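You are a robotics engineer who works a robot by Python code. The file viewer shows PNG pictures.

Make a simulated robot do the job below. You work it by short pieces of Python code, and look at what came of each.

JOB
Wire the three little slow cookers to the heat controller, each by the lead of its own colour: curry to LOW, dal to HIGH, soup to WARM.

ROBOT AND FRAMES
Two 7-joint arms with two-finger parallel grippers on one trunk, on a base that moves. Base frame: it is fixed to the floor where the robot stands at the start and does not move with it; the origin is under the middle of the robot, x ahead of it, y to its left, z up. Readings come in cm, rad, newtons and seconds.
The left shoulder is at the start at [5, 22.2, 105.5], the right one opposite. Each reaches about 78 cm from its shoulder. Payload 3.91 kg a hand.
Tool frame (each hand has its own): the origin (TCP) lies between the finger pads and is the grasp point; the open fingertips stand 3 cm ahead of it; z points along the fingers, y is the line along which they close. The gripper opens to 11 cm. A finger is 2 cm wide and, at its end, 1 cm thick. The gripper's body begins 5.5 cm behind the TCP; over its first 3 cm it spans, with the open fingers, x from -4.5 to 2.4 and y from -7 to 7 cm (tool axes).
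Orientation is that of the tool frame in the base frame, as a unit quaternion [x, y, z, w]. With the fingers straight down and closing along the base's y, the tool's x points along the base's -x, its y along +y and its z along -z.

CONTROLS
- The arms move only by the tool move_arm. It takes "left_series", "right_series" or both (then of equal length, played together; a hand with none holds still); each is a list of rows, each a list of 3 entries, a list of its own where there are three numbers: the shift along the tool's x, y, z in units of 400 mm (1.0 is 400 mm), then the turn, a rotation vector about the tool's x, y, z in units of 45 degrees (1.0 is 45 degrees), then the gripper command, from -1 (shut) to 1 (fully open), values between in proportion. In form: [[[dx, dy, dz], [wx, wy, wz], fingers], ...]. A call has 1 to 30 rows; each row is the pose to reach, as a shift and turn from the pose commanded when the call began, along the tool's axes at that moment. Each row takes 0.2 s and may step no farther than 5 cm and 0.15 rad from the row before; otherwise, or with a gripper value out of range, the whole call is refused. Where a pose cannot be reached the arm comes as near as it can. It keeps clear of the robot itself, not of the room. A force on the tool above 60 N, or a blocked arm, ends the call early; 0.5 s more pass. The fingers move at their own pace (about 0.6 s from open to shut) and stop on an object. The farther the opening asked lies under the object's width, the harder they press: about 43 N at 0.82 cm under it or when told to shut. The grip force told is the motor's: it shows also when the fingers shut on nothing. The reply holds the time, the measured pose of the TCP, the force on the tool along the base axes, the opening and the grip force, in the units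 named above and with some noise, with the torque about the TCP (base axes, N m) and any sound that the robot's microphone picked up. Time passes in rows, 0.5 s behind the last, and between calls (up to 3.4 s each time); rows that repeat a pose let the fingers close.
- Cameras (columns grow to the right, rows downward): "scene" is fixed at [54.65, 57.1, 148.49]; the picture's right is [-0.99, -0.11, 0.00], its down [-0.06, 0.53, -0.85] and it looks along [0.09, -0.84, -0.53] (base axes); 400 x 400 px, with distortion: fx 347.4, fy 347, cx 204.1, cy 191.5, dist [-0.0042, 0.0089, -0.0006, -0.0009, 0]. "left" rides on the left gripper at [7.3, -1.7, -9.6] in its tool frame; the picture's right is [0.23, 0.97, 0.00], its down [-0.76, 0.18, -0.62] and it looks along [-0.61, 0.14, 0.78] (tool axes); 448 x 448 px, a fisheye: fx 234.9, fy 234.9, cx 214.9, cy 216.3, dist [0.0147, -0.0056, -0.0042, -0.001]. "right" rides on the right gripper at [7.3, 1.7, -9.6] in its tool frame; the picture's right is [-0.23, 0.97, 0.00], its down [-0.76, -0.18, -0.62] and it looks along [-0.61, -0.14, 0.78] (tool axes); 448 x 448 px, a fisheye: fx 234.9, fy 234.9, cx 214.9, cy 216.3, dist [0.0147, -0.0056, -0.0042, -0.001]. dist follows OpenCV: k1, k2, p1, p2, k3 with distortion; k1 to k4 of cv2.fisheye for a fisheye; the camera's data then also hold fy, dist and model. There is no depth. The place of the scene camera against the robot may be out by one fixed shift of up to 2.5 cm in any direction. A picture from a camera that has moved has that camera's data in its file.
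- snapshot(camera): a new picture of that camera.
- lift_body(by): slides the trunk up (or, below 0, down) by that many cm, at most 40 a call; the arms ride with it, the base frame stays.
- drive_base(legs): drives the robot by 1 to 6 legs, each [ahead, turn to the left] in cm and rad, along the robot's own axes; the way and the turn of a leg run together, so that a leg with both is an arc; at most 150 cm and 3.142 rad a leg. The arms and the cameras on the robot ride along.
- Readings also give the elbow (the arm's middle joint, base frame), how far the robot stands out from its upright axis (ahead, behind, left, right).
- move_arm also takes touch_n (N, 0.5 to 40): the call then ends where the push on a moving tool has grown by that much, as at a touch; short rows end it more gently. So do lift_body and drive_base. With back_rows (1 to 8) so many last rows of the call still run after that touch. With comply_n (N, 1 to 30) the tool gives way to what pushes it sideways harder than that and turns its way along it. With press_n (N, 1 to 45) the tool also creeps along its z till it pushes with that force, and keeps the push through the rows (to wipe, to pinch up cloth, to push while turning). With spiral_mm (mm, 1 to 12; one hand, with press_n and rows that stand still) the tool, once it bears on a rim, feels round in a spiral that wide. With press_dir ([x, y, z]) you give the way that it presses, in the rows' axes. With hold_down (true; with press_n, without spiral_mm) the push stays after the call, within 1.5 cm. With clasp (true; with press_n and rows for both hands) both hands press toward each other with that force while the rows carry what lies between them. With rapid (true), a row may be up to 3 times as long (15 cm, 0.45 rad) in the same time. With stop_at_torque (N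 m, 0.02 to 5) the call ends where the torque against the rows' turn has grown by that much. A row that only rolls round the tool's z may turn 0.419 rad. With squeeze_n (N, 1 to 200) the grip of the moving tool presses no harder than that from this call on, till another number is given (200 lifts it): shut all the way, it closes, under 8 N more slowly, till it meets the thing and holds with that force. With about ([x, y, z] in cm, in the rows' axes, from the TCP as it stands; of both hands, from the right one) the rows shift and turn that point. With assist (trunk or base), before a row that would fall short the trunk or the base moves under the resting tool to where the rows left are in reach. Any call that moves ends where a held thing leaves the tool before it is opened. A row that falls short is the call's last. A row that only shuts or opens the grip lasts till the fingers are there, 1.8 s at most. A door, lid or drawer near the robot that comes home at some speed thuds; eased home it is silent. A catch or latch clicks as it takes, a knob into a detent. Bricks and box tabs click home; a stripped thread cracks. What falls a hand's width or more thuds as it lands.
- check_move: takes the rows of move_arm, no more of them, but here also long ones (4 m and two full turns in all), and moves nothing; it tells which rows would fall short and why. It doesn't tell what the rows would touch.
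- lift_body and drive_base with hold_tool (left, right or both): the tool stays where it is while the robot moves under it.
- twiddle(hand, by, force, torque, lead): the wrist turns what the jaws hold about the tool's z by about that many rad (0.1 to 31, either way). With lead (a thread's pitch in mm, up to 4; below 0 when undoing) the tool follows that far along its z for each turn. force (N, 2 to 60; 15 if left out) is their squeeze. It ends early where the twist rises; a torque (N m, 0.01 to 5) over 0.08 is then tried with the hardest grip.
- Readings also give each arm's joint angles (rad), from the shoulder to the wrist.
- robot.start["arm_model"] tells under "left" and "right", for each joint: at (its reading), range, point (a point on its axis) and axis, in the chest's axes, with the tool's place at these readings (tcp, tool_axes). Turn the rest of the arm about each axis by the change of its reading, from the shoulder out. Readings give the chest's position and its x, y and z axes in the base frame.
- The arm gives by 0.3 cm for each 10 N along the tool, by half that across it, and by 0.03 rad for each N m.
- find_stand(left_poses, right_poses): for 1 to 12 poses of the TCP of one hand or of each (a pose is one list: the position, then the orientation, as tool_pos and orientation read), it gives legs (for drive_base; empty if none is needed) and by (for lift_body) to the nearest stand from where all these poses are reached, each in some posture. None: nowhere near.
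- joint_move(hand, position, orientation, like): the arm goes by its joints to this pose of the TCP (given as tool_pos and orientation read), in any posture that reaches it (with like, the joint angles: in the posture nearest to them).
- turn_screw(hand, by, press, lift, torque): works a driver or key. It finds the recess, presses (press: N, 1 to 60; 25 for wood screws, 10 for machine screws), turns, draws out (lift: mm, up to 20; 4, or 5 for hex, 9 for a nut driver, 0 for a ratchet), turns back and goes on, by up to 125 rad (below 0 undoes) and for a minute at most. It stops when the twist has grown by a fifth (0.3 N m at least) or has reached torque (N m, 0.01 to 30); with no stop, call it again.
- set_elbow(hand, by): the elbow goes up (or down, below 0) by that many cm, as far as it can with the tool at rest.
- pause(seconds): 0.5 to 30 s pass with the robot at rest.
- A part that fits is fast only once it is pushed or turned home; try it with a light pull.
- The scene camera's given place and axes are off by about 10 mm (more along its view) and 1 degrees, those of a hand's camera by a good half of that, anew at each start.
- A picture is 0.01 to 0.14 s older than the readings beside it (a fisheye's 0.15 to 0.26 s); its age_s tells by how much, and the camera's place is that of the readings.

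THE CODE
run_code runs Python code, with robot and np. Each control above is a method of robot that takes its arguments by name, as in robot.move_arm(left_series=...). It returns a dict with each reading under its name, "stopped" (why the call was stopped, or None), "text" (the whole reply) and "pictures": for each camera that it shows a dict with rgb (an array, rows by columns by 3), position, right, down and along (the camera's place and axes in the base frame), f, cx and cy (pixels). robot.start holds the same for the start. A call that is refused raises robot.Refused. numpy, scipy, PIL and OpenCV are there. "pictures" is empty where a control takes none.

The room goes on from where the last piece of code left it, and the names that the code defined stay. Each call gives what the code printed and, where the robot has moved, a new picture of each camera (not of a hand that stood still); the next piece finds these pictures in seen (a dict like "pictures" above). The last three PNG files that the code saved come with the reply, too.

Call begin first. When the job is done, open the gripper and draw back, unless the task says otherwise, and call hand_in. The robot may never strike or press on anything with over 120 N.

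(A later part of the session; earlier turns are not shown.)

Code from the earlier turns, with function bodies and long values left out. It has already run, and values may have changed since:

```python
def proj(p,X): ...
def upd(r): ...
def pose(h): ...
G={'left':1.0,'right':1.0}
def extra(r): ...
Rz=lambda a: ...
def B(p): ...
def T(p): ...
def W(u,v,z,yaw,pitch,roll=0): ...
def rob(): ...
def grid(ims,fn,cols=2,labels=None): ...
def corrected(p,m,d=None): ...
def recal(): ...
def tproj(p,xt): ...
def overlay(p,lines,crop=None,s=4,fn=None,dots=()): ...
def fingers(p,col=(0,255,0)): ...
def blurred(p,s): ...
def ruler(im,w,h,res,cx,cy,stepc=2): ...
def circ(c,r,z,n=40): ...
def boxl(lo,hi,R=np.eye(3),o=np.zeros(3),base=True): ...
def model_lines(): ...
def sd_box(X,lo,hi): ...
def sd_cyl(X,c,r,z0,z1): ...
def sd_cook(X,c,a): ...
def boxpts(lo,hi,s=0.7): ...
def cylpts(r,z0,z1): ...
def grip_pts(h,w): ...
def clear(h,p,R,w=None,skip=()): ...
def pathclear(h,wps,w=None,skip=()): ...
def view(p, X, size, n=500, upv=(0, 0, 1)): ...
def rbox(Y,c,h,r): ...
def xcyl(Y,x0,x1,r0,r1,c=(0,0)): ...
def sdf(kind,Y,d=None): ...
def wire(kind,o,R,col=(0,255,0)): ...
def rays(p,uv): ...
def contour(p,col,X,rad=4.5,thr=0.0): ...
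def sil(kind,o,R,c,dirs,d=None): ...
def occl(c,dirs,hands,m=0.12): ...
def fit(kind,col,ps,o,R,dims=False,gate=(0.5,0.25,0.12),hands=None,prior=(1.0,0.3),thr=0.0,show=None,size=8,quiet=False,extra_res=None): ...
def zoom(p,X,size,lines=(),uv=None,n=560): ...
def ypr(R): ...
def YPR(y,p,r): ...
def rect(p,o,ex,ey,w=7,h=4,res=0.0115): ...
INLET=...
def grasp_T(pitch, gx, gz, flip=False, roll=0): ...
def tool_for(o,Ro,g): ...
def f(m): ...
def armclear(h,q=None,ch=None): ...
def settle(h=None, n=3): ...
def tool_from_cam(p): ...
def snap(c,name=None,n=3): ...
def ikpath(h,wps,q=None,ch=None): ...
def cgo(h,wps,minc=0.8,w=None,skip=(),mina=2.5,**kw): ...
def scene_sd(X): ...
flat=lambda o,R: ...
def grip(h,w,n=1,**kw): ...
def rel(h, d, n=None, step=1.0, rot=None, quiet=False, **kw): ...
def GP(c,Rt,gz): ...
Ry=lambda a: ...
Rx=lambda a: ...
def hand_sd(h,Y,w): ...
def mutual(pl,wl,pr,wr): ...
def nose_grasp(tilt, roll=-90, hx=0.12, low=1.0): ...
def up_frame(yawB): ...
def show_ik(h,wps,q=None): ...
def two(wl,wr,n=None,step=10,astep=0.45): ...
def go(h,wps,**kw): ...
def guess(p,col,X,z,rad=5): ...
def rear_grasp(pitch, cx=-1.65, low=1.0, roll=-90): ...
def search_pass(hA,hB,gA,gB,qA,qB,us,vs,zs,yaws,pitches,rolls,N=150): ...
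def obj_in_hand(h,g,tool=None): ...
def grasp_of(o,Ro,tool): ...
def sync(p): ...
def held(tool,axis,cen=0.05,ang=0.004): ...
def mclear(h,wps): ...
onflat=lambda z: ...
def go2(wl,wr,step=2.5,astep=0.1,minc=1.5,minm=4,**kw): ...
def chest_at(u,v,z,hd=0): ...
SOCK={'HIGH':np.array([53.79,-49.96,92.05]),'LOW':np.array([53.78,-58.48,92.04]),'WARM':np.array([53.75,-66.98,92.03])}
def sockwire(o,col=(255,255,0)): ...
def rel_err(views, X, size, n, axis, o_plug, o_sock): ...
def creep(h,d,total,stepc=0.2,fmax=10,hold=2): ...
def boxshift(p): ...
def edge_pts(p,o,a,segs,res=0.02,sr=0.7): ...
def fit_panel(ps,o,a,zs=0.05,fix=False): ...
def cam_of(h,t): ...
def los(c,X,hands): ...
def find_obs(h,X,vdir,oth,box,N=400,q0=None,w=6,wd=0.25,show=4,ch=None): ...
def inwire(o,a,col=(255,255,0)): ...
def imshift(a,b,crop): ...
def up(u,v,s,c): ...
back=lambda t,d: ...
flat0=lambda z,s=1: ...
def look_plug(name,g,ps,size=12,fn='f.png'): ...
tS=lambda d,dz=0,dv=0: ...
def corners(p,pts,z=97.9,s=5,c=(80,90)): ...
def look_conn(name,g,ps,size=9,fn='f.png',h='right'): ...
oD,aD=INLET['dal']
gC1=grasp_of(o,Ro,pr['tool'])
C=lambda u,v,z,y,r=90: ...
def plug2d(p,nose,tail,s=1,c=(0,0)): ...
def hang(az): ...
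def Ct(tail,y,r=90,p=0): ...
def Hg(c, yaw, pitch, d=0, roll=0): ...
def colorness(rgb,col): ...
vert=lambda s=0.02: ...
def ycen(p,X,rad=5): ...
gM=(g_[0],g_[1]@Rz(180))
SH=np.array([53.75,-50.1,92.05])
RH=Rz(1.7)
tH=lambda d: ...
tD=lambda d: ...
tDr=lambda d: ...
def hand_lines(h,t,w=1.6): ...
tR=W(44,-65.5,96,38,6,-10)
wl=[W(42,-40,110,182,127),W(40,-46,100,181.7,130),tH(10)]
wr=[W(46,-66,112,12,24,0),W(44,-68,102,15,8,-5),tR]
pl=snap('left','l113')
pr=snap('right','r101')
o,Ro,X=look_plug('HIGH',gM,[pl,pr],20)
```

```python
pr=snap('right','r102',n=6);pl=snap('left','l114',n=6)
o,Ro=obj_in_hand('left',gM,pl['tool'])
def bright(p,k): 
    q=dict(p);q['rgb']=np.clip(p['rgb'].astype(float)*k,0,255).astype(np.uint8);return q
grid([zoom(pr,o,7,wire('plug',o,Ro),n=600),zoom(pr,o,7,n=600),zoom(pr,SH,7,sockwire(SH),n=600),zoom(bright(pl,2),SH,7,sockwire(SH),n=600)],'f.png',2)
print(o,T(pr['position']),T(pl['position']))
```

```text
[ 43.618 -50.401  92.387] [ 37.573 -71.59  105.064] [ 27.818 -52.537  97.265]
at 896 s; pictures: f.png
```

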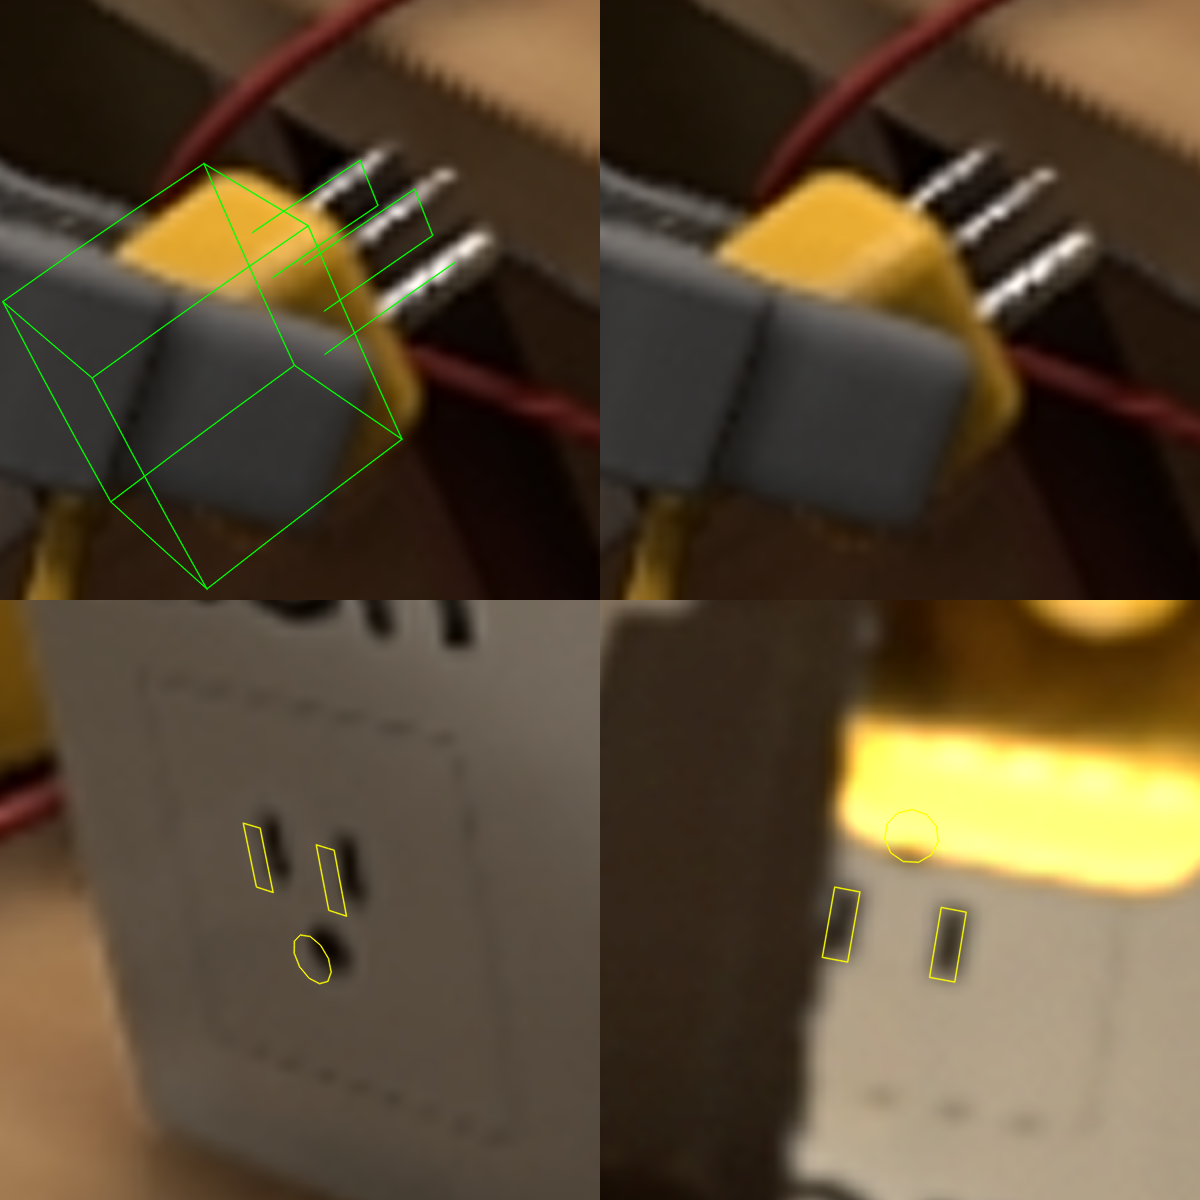

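```python
gM=(gM[0]+[-0.4,0,0],gM[1]);SH=np.array([54.0,-50.1,92.05]);SOCK['HIGH']=SH
sync(pl)
go('left',[tH(6),tH(2.9)],step=0.9,touch_n=3)
settle(n=2)
pl=snap('left','l115',n=5);pr=snap('right','r103',n=6)
o,Ro=obj_in_hand('left',gM,pl['tool']);X=(o+SH)/2+[0.5,0,0];print(o,ypr(Ro))
L=sockwire(SH)+wire('plug',o,Ro)
grid([zoom(bright(pl,2),X,7,L),zoom(bright(pr,1.6),X,7,L),zoom(bright(pl,2),X,7),zoom(bright(pr,1.6),X,7)],'f.png',2)
```

```text
left T [ 47.68 -50.37  93.73] yaw -178.5 pitch 130.3 ytilt 0.0 F [ 0.6 -0.3 -0.8] Tq [0.01 0.   0.01] w 2.65 42.2 q [ 1.44  0.02 -1.96  1.52 -2.44  1.26 -1.32] elb [ 32. -24. 120.] stop None
[ 51.099 -50.404  91.953] [ 1.6 -0.2  0. ]
at 901 s; pictures: scene, left, f.png
```

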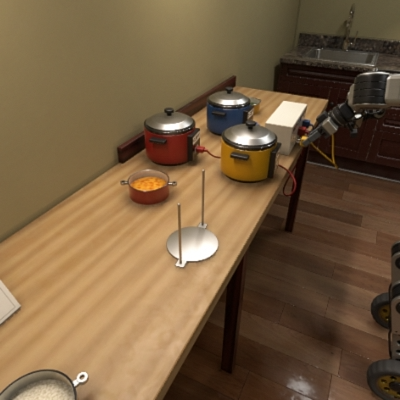

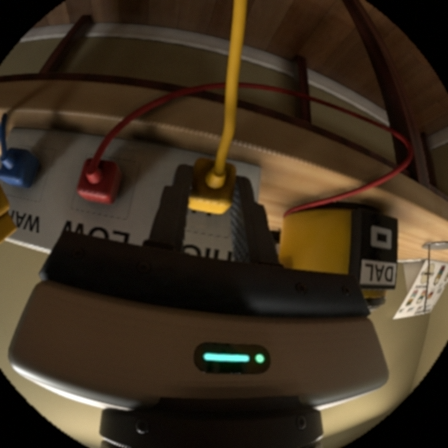

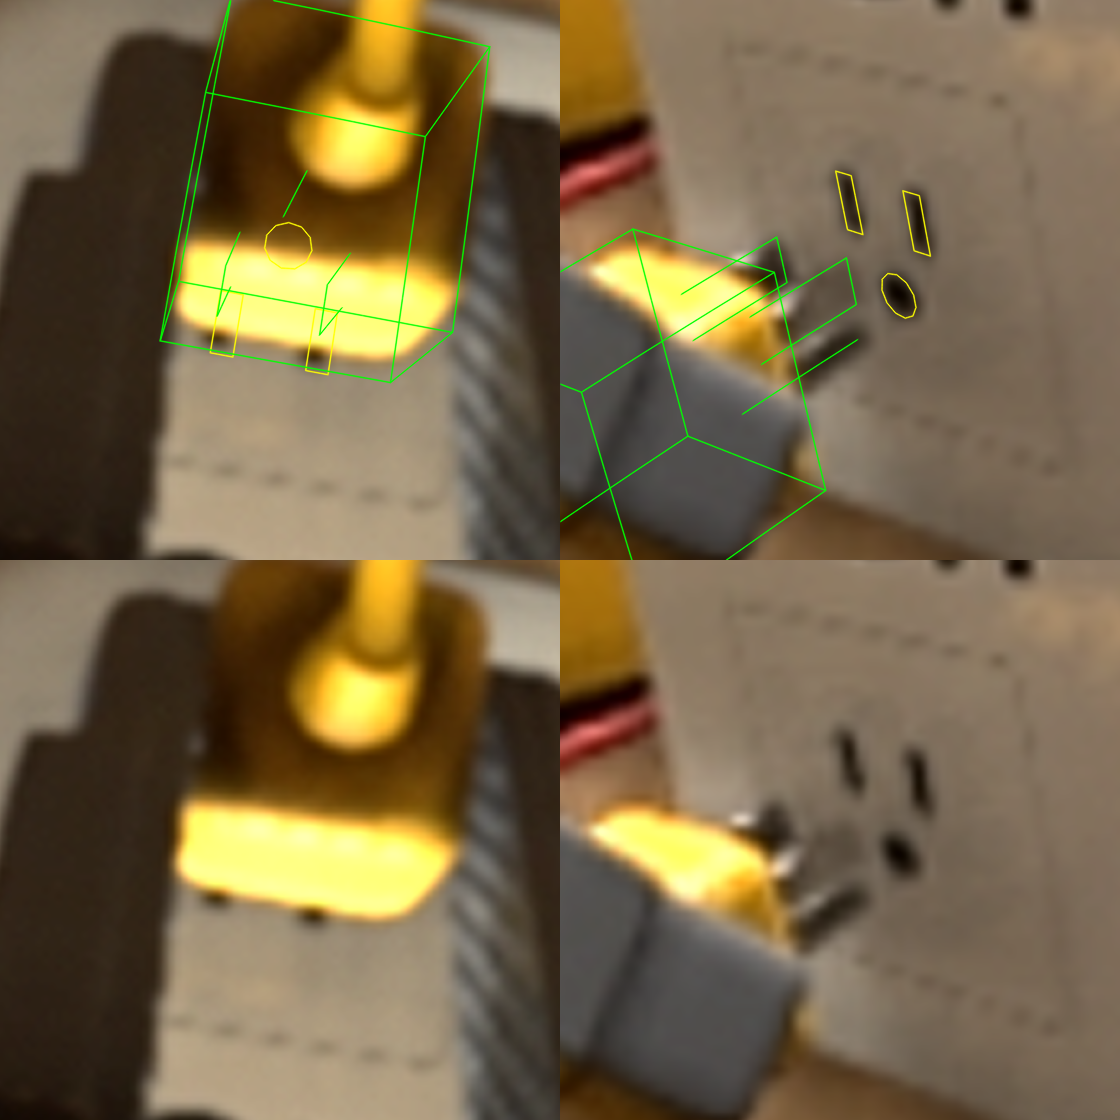

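```python
rel('left',[0,0.15,0.10],n=2)
pl=snap('left','l116',n=2);o,Ro=obj_in_hand('left',gM,pl['tool']);print(o)
r=creep('left',RH[:,0],1.8,fmax=9)
pl=snap('left','l117',n=2);pr=snap('right','r104',n=5);o,Ro=obj_in_hand('left',gM,pl['tool']);print(o)
L=sockwire(SH)+wire('plug',o,Ro)
grid([zoom(bright(pr,1.6),SH,7,L),zoom(bright(pr,1.6),SH,7)],'f.png',2)
```

```text
left T [ 47.63 -50.17  93.92] yaw -178.5 pitch 130.3 ytilt 0.0 F [ 0.4  0.5 -1.1] Tq [-0.01 -0.01  0.03] w 2.65 42.4 q [ 1.44  0.02 -1.96  1.52 -2.43  1.26 -1.32] elb [ 32. -24. 120.] stop None
[ 51.089 -50.143  92.16 ]
cmd 0.20 moved [ 0.33  0.07 -0.07] F [ 0.  -0.3  0.1] Tq [-0.01 -0.    0.02] 2.65
cmd 0.40 moved [ 0.43  0.16 -0.09] F [-0.6  0.6 -0.4] Tq [ 0.02 -0.    0.  ] 2.65
cmd 0.60 moved [ 0.67  0.   -0.11] F [ 0.1  0.5 -1.4] Tq [-0.01  0.03  0.03] 2.65
cmd 0.80 moved [ 0.96  0.1  -0.06] F [ 0.7 -0.3  0.1] Tq [0.04 0.01 0.01] 2.65
cmd 1.00 moved [ 1.08  0.02 -0.1 ] F [-0.7 -1.2 -0.7] Tq [-0.04  0.02 -0.05] 2.65
cmd 1.20 moved [ 1.27 -0.07 -0.04] F [-1.6 -1.  -0.8] Tq [-0.02  0.02 -0.09] 2.65
cmd 1.40 moved [ 1.33  0.01 -0.11] F [-2.2 -3.5 -0.3] Tq [-0.02  0.03 -0.13] 2.65
cmd 1.60 moved [ 1.48 -0.1  -0.01] F [-2.  -1.6 -1. ] Tq [-0.06  0.08 -0.11] 2.65
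cmd 1.80 moved [ 1.64 -0.06 -0.04] F [-3.3 -3.9 -0.4] Tq [-0.02  0.02 -0.11] 2.65
[ 52.812 -50.176  92.026]
at 907 s; pictures: scene, left, f.png
```

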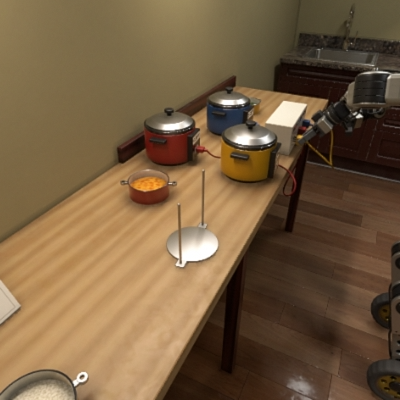

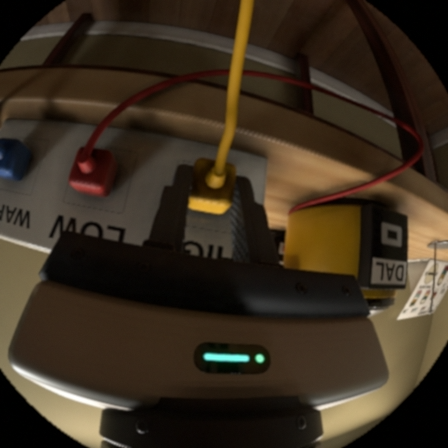

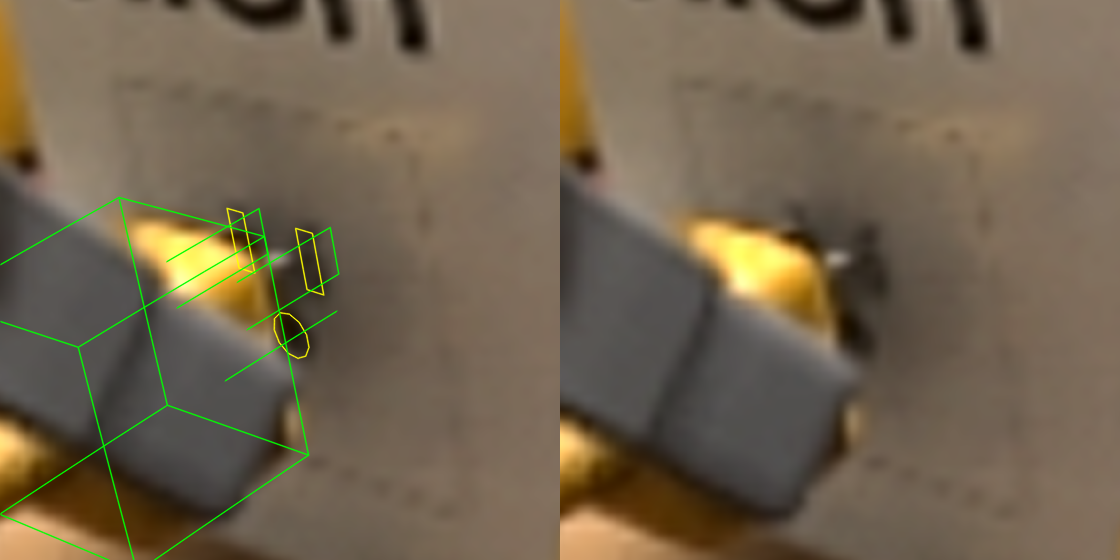

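```python
rel('left',[0,-0.09,0],n=2)
def push(h,d,total,fmax,after=2,stepc=0.2):
    d=np.array(d,float);p0=T(pose(h)[0]);s=0;left_=None
    while s<total-1e-6:
        p,R=pose(h);dt=(R.T@B(d*stepc)/40).tolist()
        r=upd(robot.move_arm(**{h+'_series':[[dt,[0,0,0],G[h]]]*3}));extra(r);s+=stepc
        F=T(r[h+'_contact_force']);print('cmd %.2f'%s,'moved',(T(pose(h)[0])-p0).round(2),'F',F.round(1),'Tq',T(r[h+'_wrist_torque']).round(2))
        if left_ is not None: left_-=1
        elif 'snap' in r['text']: left_=after
        if r['stopped'] or np.linalg.norm(F)>fmax or left_==0: break
push('left',RH[:,0],2.6,17,after=2)
pl=snap('left','l118',n=2);print(obj_in_hand('left',gM,pl['tool'])[0])
```

```text
left T [ 49.3  -50.25  93.89] yaw -178.3 pitch 130.2 ytilt 0.1 F [-3.2 -2.4 -0.4] Tq [ 0.    0.02 -0.09] w 2.65 42.4 q [ 1.44  0.01 -1.96  1.45 -2.41  1.22 -1.37] elb [ 32. -24. 120.] stop None
cmd 0.20 moved [0.03 0.02 0.  ] F [-4.5 -1.   0.1] Tq [-0.    0.04  0.  ]
cmd 0.40 moved [0.35 0.04 0.05] F [-4.9 -0.1  0.6] Tq [0.04 0.07 0.01]
cmd 0.60 moved [ 0.46 -0.09 -0.04] F [-7.9  0.1  2.3] Tq [0.02 0.05 0.02]
cmd 0.80 moved [0.54 0.02 0.02] F [-9.5  0.1  2.5] Tq [0.06 0.05 0.01]
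cmd 1.00 moved [ 0.69 -0.08  0.06] F [-11.6   0.6   4.3] Tq [0.05 0.09 0.05]
cmd 1.20 moved [0.77 0.08 0.  ] F [-14.1   1.5   2.2] Tq [0.07 0.13 0.07]
cmd 1.40 moved [0.93 0.05 0.08] F [-15.9   1.7   3. ] Tq [0.06 0.15 0.02]
  >> heard: snap
cmd 1.60 moved [1.08 0.04 0.11] F [-14.2   1.6   3.3] Tq [0.06 0.21 0.07]
cmd 1.80 moved [ 1.16 -0.02  0.07] F [-16.7   2.5   4.4] Tq [0.08 0.27 0.05]
[ 53.896 -50.122  92.095]
at 914 s; pictures: scene, left
```

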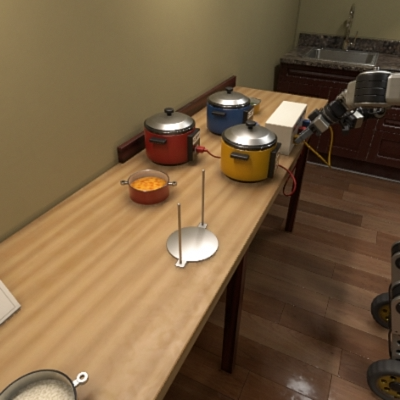

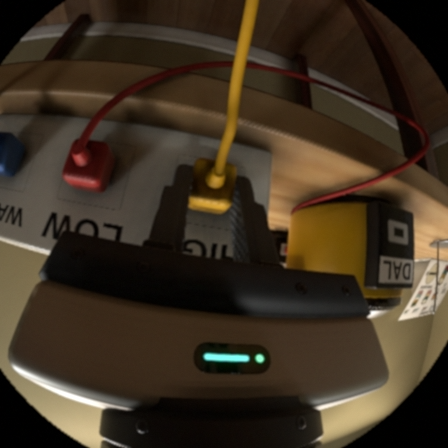

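```python
push('left',RH[:,0],0.2,19)
pl=snap('left','l119',n=2);print(obj_in_hand('left',gM,pl['tool'])[0])
rel('left',[-0.75,0,0.05],n=3)
grip('left',4.2,n=2)
go('left',[back(pose('left'),3),back(pose('left'),10)],step=0.8,touch_n=4)
settle(n=1)
pl=snap('left','l120');pr=snap('right','r105',n=5)
L=wire('plug',SH,RH)
grid([zoom(p,SH+[-1,0,0],9,L) for p in(bright(pl,1.5),pr)]+[zoom(p,SH+[-1,0,0],9) for p in(bright(pl,1.5),pr)],'f.png',2)
```

```text
cmd 0.20 moved [0.13 0.13 0.02] F [-18.4   2.9   3.5] Tq [ 0.1   0.41 -0.09]
[ 54.144 -50.072  92.047]
left T [ 50.57 -50.12  93.95] yaw -178.6 pitch 129.3 ytilt 0.1 F [-4.9  0.5 -0.5] Tq [ 0.04  0.4  -0.25] w 2.65 42.2 q [ 1.44  0.01 -1.95  1.4  -2.38  1.18 -1.42] elb [ 32. -24. 120.] stop None
left T [ 44.37 -50.48 101.36] yaw -178.0 pitch 130.0 ytilt 0.2 F [-0.1  0.5 -1. ] Tq [ 0.03  0.   -0.01] w 4.14 0.1 q [ 1.59  0.06 -1.86  1.74 -2.3   1.43 -1.29] elb [ 32. -24. 124.] stop None
at 923 s; pictures: scene, left, f.png
```

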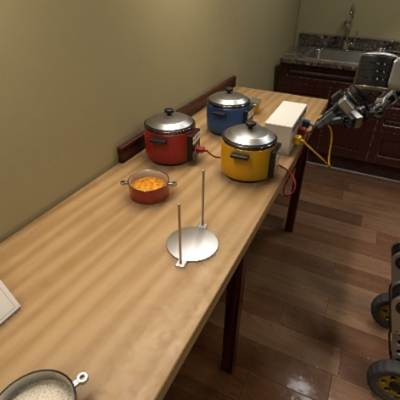

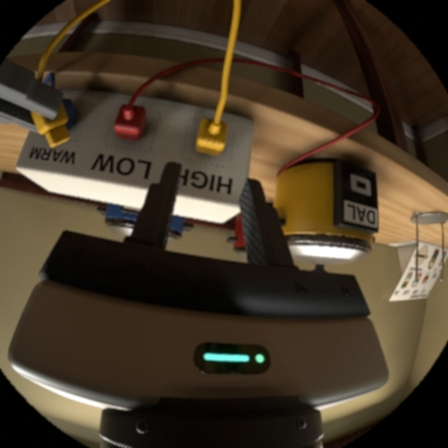

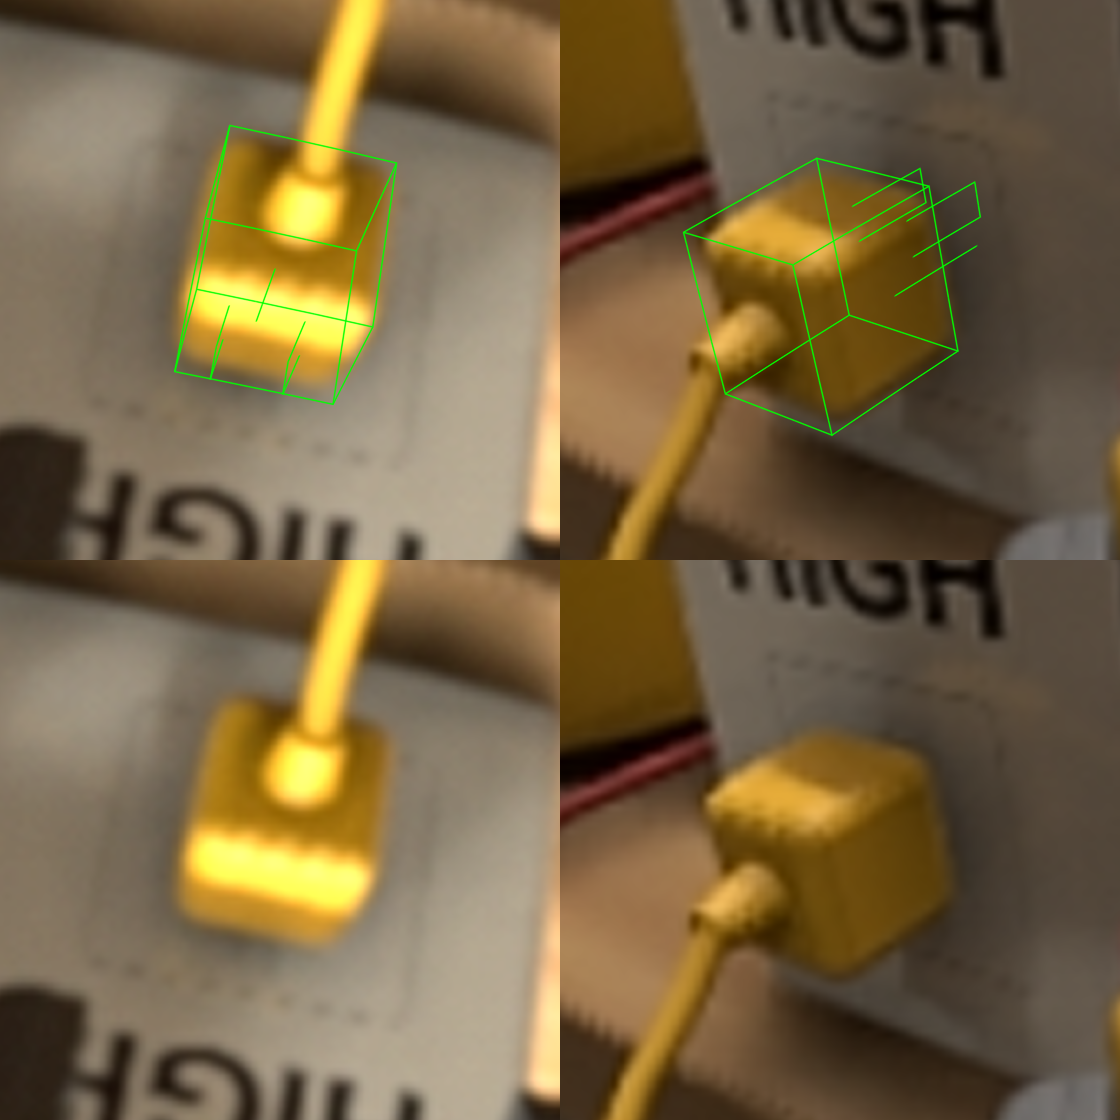

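```python
ob=find_obs('left',oD+np.array([-0.7,0,0]),[0.35,-0.45,-0.8],[(tDr(0),1.6),(tDr(3),1.6),(tDr(8),1.6)],[(38,54),(-28,-8),(94,110),(-100,0),(20,80),(-20,20)],q0=np.array([1.5,0.8,-1.6,2.0,-1.7,1.0,0.4]),w=4,show=5)
wl=[W(42,-42,112,190,115),W(42,-30,116,270,80),W(42,-18,112,-45,55)]
o=show_ik('left',wl);print(mclear('left',wl))
wr=[W(40,-60,103,35,3,10),W(38,-42,102,45,-3,55),(tDr(10)[0]+[0,0,6],tDr(10)[1]),tDr(8),tDr(0)]
o=show_ik('right',wr)
for x in o[::2]: print('  ',x[0].round(2),round(x[1],2))
print(pathclear('right',wr[:-1]))
```

```text
18.6 [ 47. -21.  94. -86.  52.  -4.] dist 16.8 dir [ 0.23 -0.46 -0.85] [ 1.07  0.93 -1.31  1.34 -1.17  1.13 -1.27] (12.0, 'dal') 4.36
19.4 [ 46. -22.  95. -74.  58.  -4.] dist 17.1 dir [ 0.28 -0.35 -0.89] [ 1.19  1.01 -1.48  1.58 -1.33  0.96 -0.85] (13.9, 'dal') 3.01
19.4 [ 46. -23.  95. -37.  68.  -6.] dist 16.3 dir [ 0.2  -0.34 -0.92] [ 1.38  0.97 -1.71  1.79 -1.83  0.93  0.32] (14.7, 'dal') 2.64
19.4 [ 45. -21.  95. -98.  43.  -1.] dist 18.8 dir [ 0.32 -0.49 -0.81] [ 1.08  0.91 -1.34  1.24 -0.95  1.29 -1.63] (12.8, 'dal') 3.96
19.5 [ 50. -19.  94. -14.  48.  18.] dist 17.5 dir [ 0.23 -0.51 -0.83] [ 1.18  1.06 -1.62  1.81 -2.44  0.67  0.57] (14.9, 'dal') 5.24
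left err 0.00 min margin 0.34 arm (24.9, 'box') end [ 1.53  1.36 -1.41  2.02 -1.43  1.08 -0.17]
(10.57, 'fing', 'fing')
right err 0.00 min margin 0.27 arm (7.9, 'table') end [ 0.84  0.09 -1.57  1.03 -1.8  -0.44  1.21]
   [ 0.76  1.21 -1.56  2.02 -1.46 -0.55 -0.71] 0.0
   [ 0.78  1.2  -1.55  2.24 -1.12 -0.65 -0.86] 0.0
   [ 0.75  0.99 -1.54  2.21 -1.02 -0.67 -0.74] 0.0
   [ 0.69  0.75 -1.5   2.12 -1.   -0.68 -0.56] 0.0
   [ 0.64  0.51 -1.44  1.94 -0.98 -0.59 -0.3 ] 0.0
   [ 0.56  0.27 -1.31  1.65 -1.   -0.35  0.04] 0.0
   [ 0.59  0.21 -1.39  1.37 -1.6  -0.37  0.7 ] 0.0
   [ 0.84  0.09 -1.57  1.03 -1.8  -0.44  1.21] 0.0
[(6.88, 'cam', 'table'), (7.02, 'fing', 'table'), (7.68, 'fing', 'box')]
at 923 s; pictures: none, as the robot has not moved
```

```python
cgo('left',[W(42,-42,112,190,115),W(42,-30,116,265,82),W(44,-17,108,-78,52)],step=2.0)
print(mclear('right',wr[:-1]))
cgo('right',wr[:-1],step=1.5,astep=0.08)
wl=[W(45,-19,98,-78,48)];print(mclear('left',wl))
cgo('left',wl,step=1.5)
settle(n=1)
pl=snap('left','l121',n=4);pr=snap('right','r106',n=4)
o,Ro,X=look_conn('dal',gC1,[pl,pr],16)
```

```text
left T [ 43.81 -16.93 108.14] yaw -78.1 pitch 51.7 ytilt 0.1 F [ 0.   0.9 -0.9] Tq [0.01 0.   0.01] w 4.14 0.0 q [ 1.33  1.21 -1.3   1.64 -1.09  1.26 -1.05] elb [ 14.   4. 122.] stop None
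(11.35, 'fing', 'fing')
right T [ 42.97 -31.4   91.77] yaw -154.5 pitch -152.2 ytilt -89.7 F [-0.3 -1.2 -0.4] Tq [-0.09 -0.02  0.04] w 1.59 43.1 q [ 0.5   0.19 -1.26  1.38 -1.74 -0.27  0.74] elb [ 19. -71.  99.] stop None
(6.86, 'fing', 'fing')
left T [ 45.15 -19.07  97.9 ] yaw -78.1 pitch 48.2 ytilt -0.0 F [ 0.5 -0.3 -0.3] Tq [-0.    0.04 -0.02] w 4.14 0.1 q [ 1.16  1.11 -1.41  1.53 -1.04  1.02 -1.24] elb [ 16.   2. 118.] stop None
conn [ 46.11 -28.89  91.8 ] [   3.4    0.2 -179.8] inlet [ 53.81 -28.38  91.6 ] 3.3
at 939 s; pictures: scene, right, left, f.png
```

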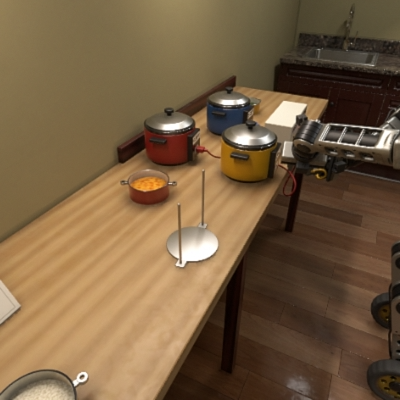

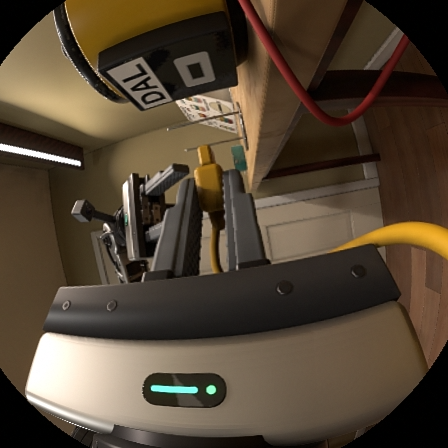

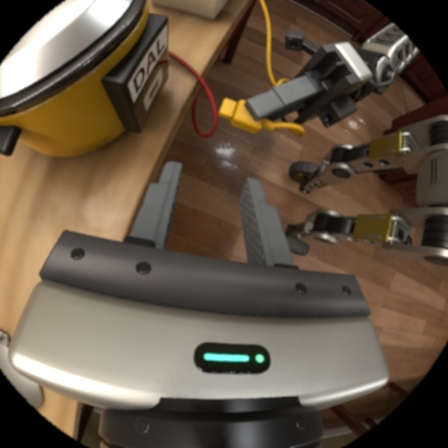

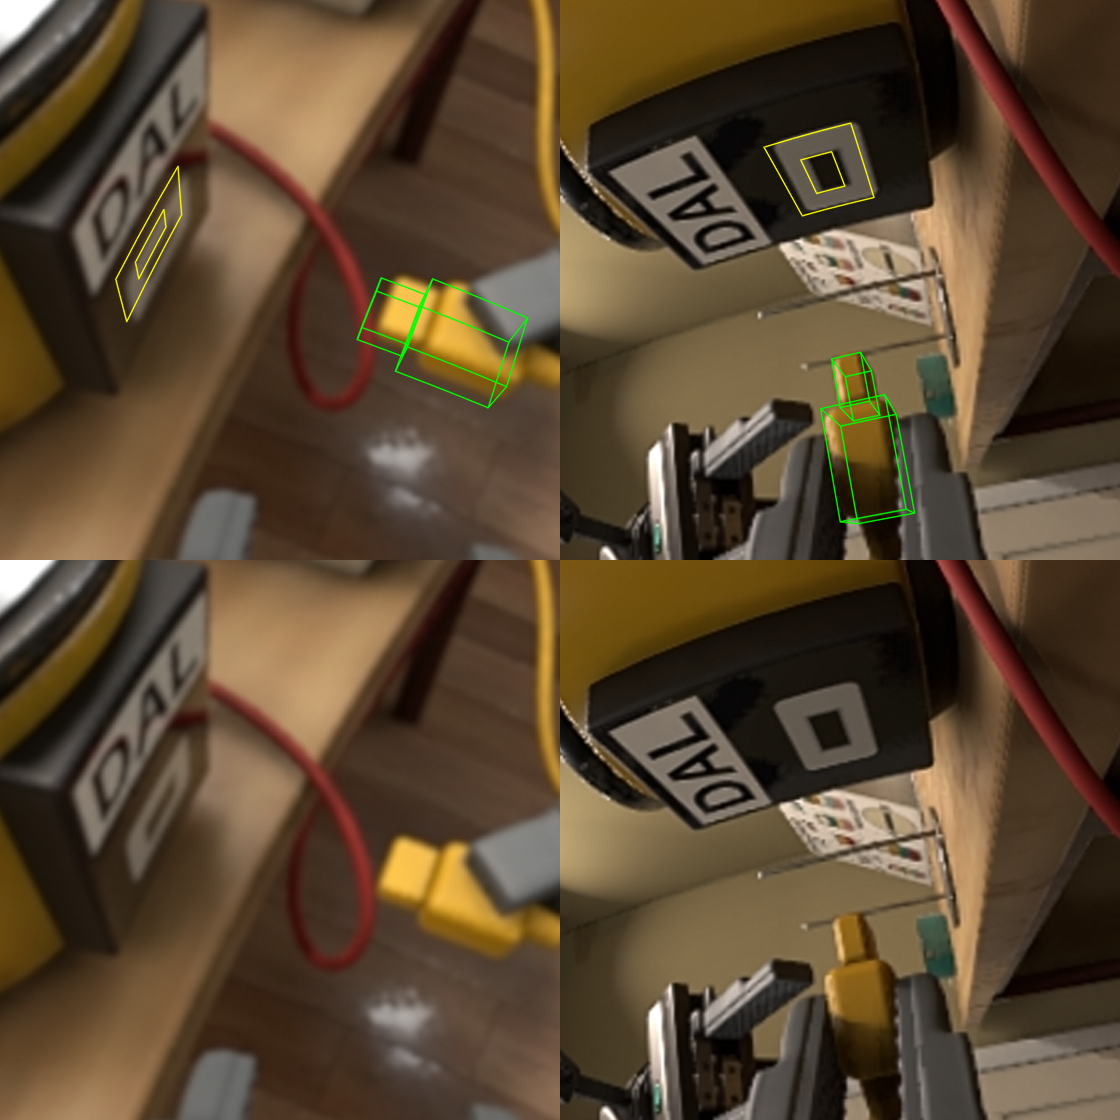

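```python
o2,Ro2=fit('conn','Y',[pr,pl],o,Ro,gate=(0.8,0.4,0.2,0.12),prior=(0.5,0.1),thr=-0.03,extra_res=held(pr['tool'],2),show='f.png')
gC2=grasp_of(o2,Ro2,pr['tool']);print(gC1[0],gC2)
oD2,aD2=fit_panel([pr,pl],oD,aD,zs=0.1)
```

```text
conn o [ 45.79 -29.19  91.87] ypr [   4.     0.2 -179.9] n [40, 100] med res 0.017 
[-3.254  2.296 -0.06 ] (array([-2.938,  1.987,  0.013]), array([[ 0.758, -0.   ,  0.652],
       [ 0.652, -0.   , -0.758],
       [ 0.   ,  1.   ,  0.   ]]))
inlet [ 53.79 -28.44  91.41] yaw 3.2 sd [0.11 0.1  0.07 0.2 ] n 23 dev [[-0.09, -0.07, 0.02], [0.09, 0.07, 0.02]]
at 939 s; pictures: f.png
```

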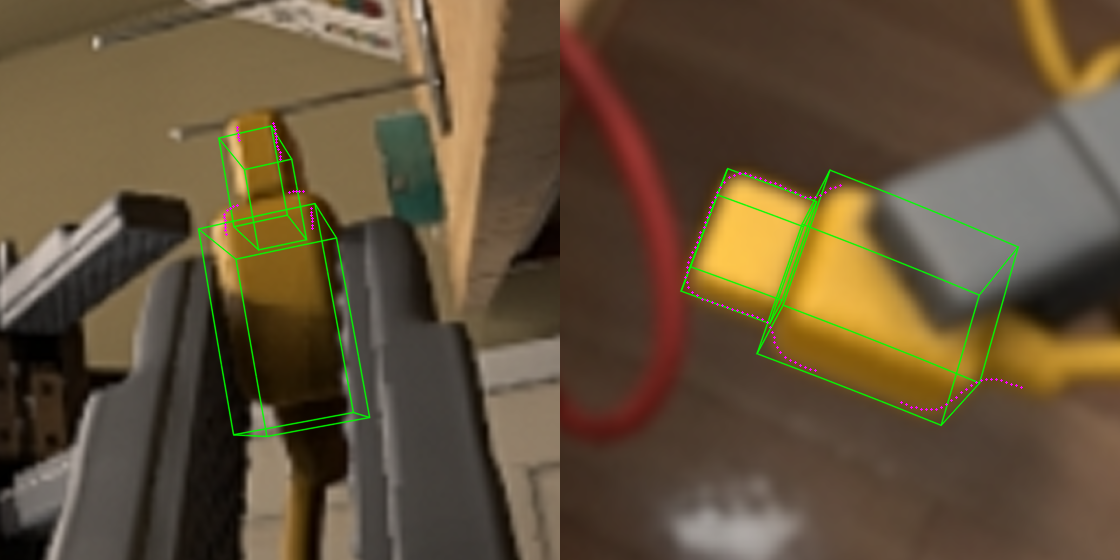

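```python
oD=np.array([53.8,-28.40,91.5]);INLET['dal']=(oD,3.2);RD=Rz(3.2);axD=RD[:,0]
sync(pr)
cgo('right',[tDr(5),tDr(2.2)],step=0.6,touch_n=3,minc=0.6)
settle(n=1)
pl=snap('left','l122',n=5);pr=snap('right','r107',n=5)
o,Ro=obj_in_hand('right',gC1,pr['tool']);X=(o+oD)/2+[0.3,0,0];print(o,ypr(Ro))
L=inwire(oD,3.2)+wire('conn',o,Ro)
grid([zoom(bright(pl,1.3),X,7,L),zoom(bright(pr,1.6),X,7,L),zoom(bright(pl,1.3),X,7),zoom(bright(pr,1.6),X,7)],'f.png',2)
```

```text
clear [(1.55, 'cam', 'table'), (2.75, 'fing', 'dal'), (3.56, 'fing', 'table')]
right T [ 48.37 -30.99  91.53] yaw 145.0 pitch -92.2 ytilt -89.6 F [-0.8 -0.6 -0.3] Tq [-0.06  0.03 -0.07] w 1.59 43.1 q [ 0.72  0.12 -1.43  1.13 -1.87 -0.38  1.1 ] elb [ 24. -70. 102.] stop None
[ 51.566 -28.525  91.46 ] [   2.9   -0.3 -179.7]
at 942 s; pictures: scene, right, f.png
```

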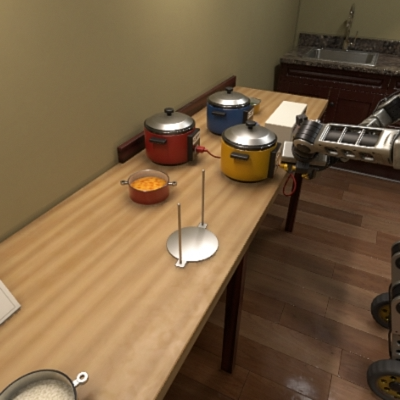

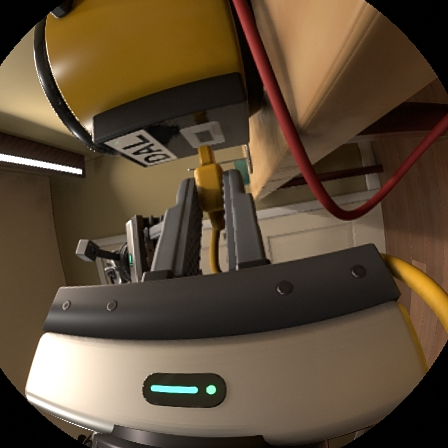

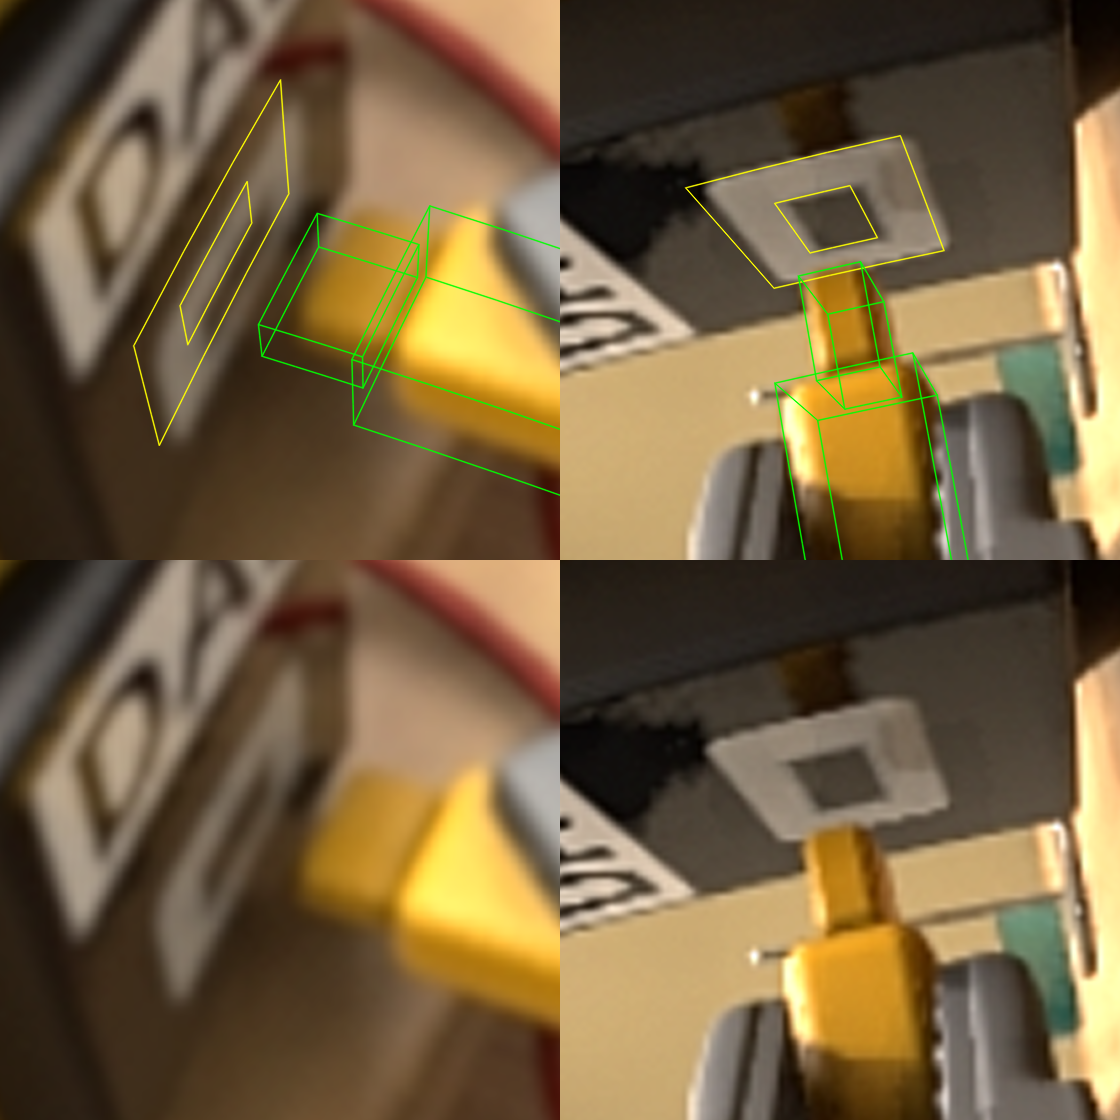

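```python
e=rel_err([(pl,(20,9),(38,-14)),(pr,(8,-1),(2,0))],X,7,560,axD,o,oD)
rel('right',[0.3,-e[0],-e[1]],n=2)
pl=snap('left','l123',n=5);pr=snap('right','r108',n=5)
o,Ro=obj_in_hand('right',gC1,pr['tool']);print(o,ypr(Ro))
L=inwire(oD,3.2)+wire('conn',o,Ro)
grid([zoom(bright(pl,1.3),X,7,L),zoom(bright(pr,1.6),X,7,L),zoom(bright(pl,1.3),X,7),zoom(bright(pr,1.6),X,7)],'f.png',2)
```

```text
A [[-72.0, 40.0], [12.0, -79.0]] model -0.0 -0.04 corr [-0.36  0.02] plug-socket (left,up) [-0.36 -0.02]
right T [ 48.75 -30.66  91.44] yaw 145.0 pitch -92.2 ytilt -89.6 F [-0.1 -0.8  0.6] Tq [-0.05  0.   -0.05] w 1.59 43.0 q [ 0.73  0.11 -1.44  1.1  -1.87 -0.38  1.11] elb [ 24. -69. 102.] stop None
[ 51.847 -28.136  91.371] [   3.    -0.3 -179.8]
at 943 s; pictures: scene, right, f.png
```

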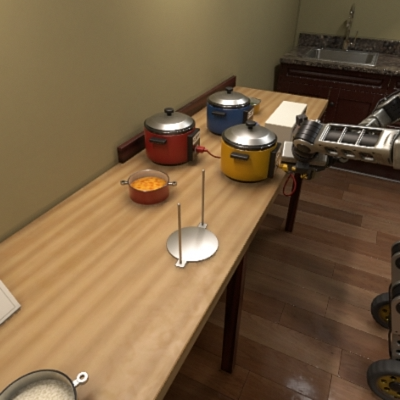

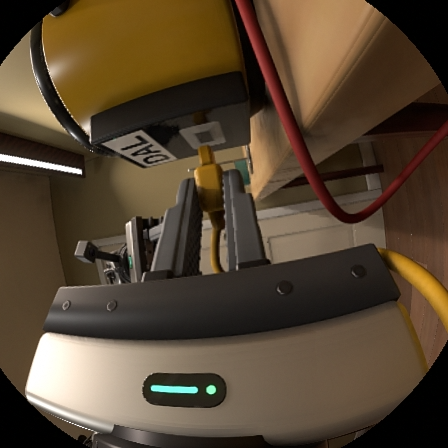

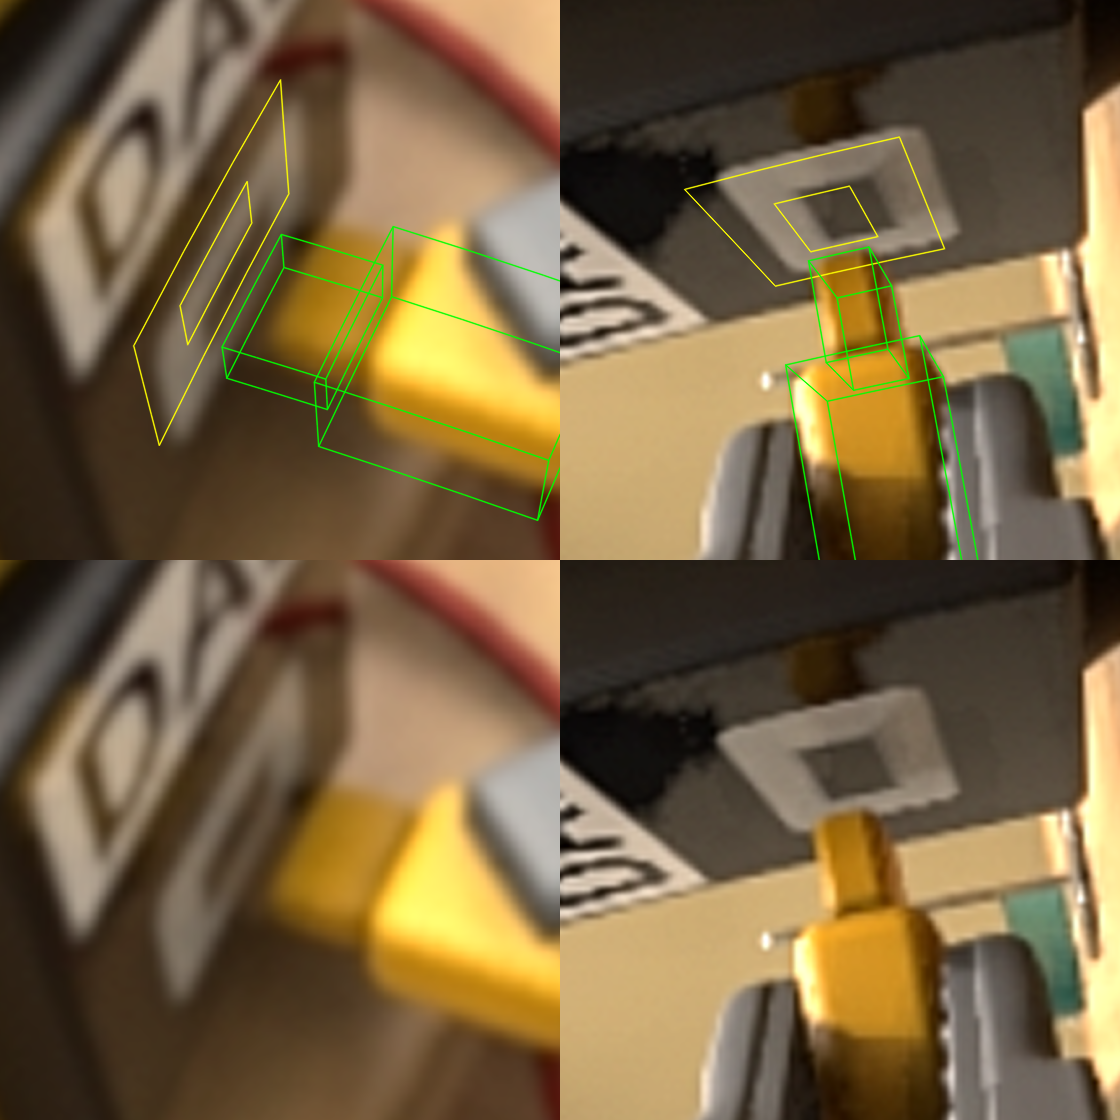

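```python
push('right',axD,1.6,9)
pl=snap('left','l124',n=3);pr=snap('right','r109',n=3)
o,Ro=obj_in_hand('right',gC1,pr['tool']);print(o,ypr(Ro))
grid([zoom(bright(pl,1.3),X,7),zoom(bright(pr,1.6),X,7)],'f.png',2)
```

```text
cmd 0.20 moved [ 0.26  0.15 -0.02] F [ 0.1 -0.3 -0.9] Tq [-0.07 -0.01 -0.04]
cmd 0.40 moved [0.3  0.13 0.06] F [-0.6 -0.5  0.4] Tq [-0.04 -0.01 -0.01]
cmd 0.60 moved [0.59 0.08 0.  ] F [-0.5 -0.7 -0.3] Tq [-0.09 -0.01  0.01]
cmd 0.80 moved [0.86 0.13 0.01] F [-1.2 -1.  -0.8] Tq [-0.09  0.02 -0.04]
cmd 1.00 moved [0.84 0.09 0.13] F [-1.6 -0.9  0.2] Tq [-0.04  0.01  0.01]
cmd 1.20 moved [0.99 0.24 0.07] F [-3.9 -2.5 -1. ] Tq [-0.08  0.04  0.02]
cmd 1.40 moved [ 1.07 -0.02  0.09] F [-5.6 -2.3 -0.1] Tq [-0.1   0.04  0.03]
cmd 1.60 moved [1.25 0.09 0.06] F [-4.3 -2.3 -0.4] Tq [-0.05 -0.02 -0.02]
[ 53.204 -28.186  91.39 ] [   2.9   -0.1 -179.8]
at 949 s; pictures: scene, right, f.png
```

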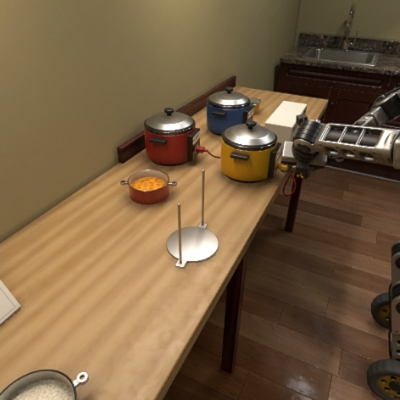

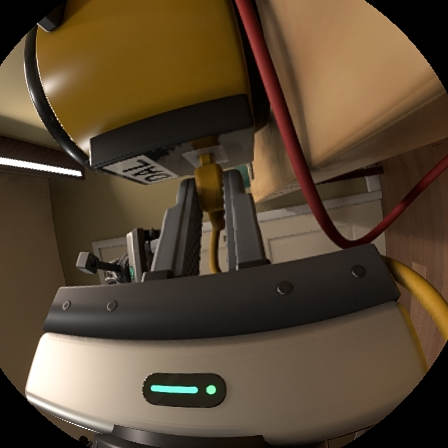

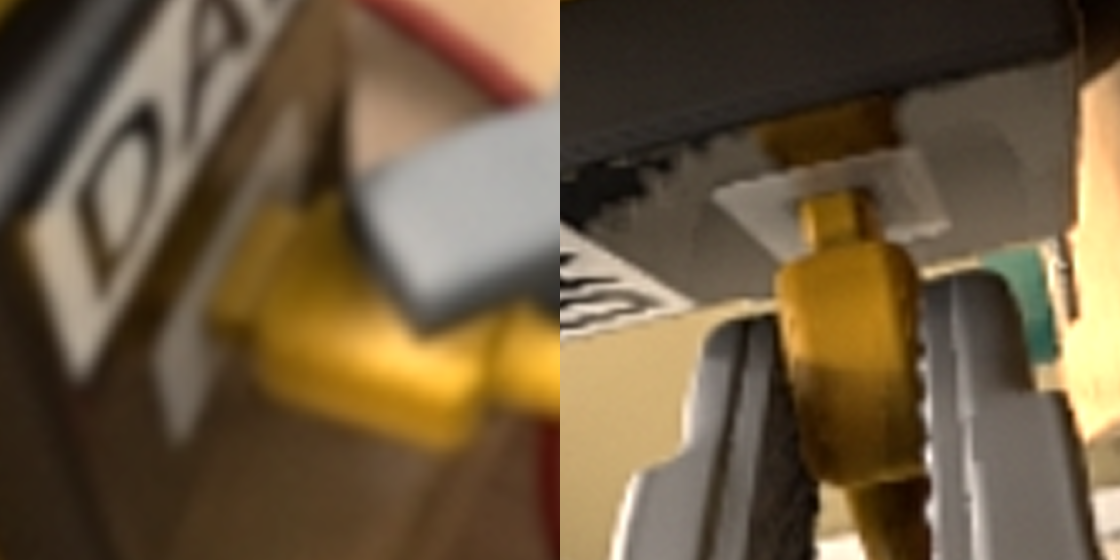

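```python
rel('right',[0,-0.06,0],n=2)
push('right',axD,2.4,19,after=3)
pl=snap('left','l125',n=3);pr=snap('right','r110',n=3)
o,Ro=obj_in_hand('right',gC1,pr['tool']);print(o,ypr(Ro))
grid([zoom(bright(pl,1.3),X,7),zoom(bright(pr,1.6),X,7)],'f.png',2)
```

```text
right T [ 49.99 -30.57  91.49] yaw 149.8 pitch -96.8 ytilt -89.6 F [-4.  -2.4  1. ] Tq [-0.04 -0.05  0.  ] w 1.59 43.0 q [ 0.78  0.08 -1.48  1.03 -1.9  -0.41  1.21] elb [ 25. -68. 103.] stop None
cmd 0.20 moved [ 0.18 -0.04  0.04] F [-8.6 -4.1  0.5] Tq [-0.07 -0.01  0.03]
cmd 0.40 moved [ 0.2  -0.03 -0.09] F [-9.4 -5.1  1.2] Tq [-0.09 -0.04 -0.01]
cmd 0.60 moved [ 0.35 -0.05 -0.03] F [-13.4  -6.    1.6] Tq [-0.   -0.05  0.08]
cmd 0.80 moved [ 0.34 -0.14  0.  ] F [-16.2  -6.2   0.8] Tq [-0.02 -0.03  0.13]
  >> heard: snap
cmd 1.00 moved [ 0.74 -0.05  0.06] F [-12.3  -5.2   2.3] Tq [-0.   -0.04  0.1 ]
cmd 1.20 moved [ 0.77 -0.04  0.05] F [-15.3  -6.    2.8] Tq [-0.02 -0.05  0.09]
cmd 1.40 moved [ 0.77 -0.04  0.05] F [-20.5  -8.    3.7] Tq [ 0.02 -0.07 -0.01]
[ 53.839 -28.148  91.525] [   3.4   -0.5 -179.6]
at 954 s; pictures: scene, right, f.png
```

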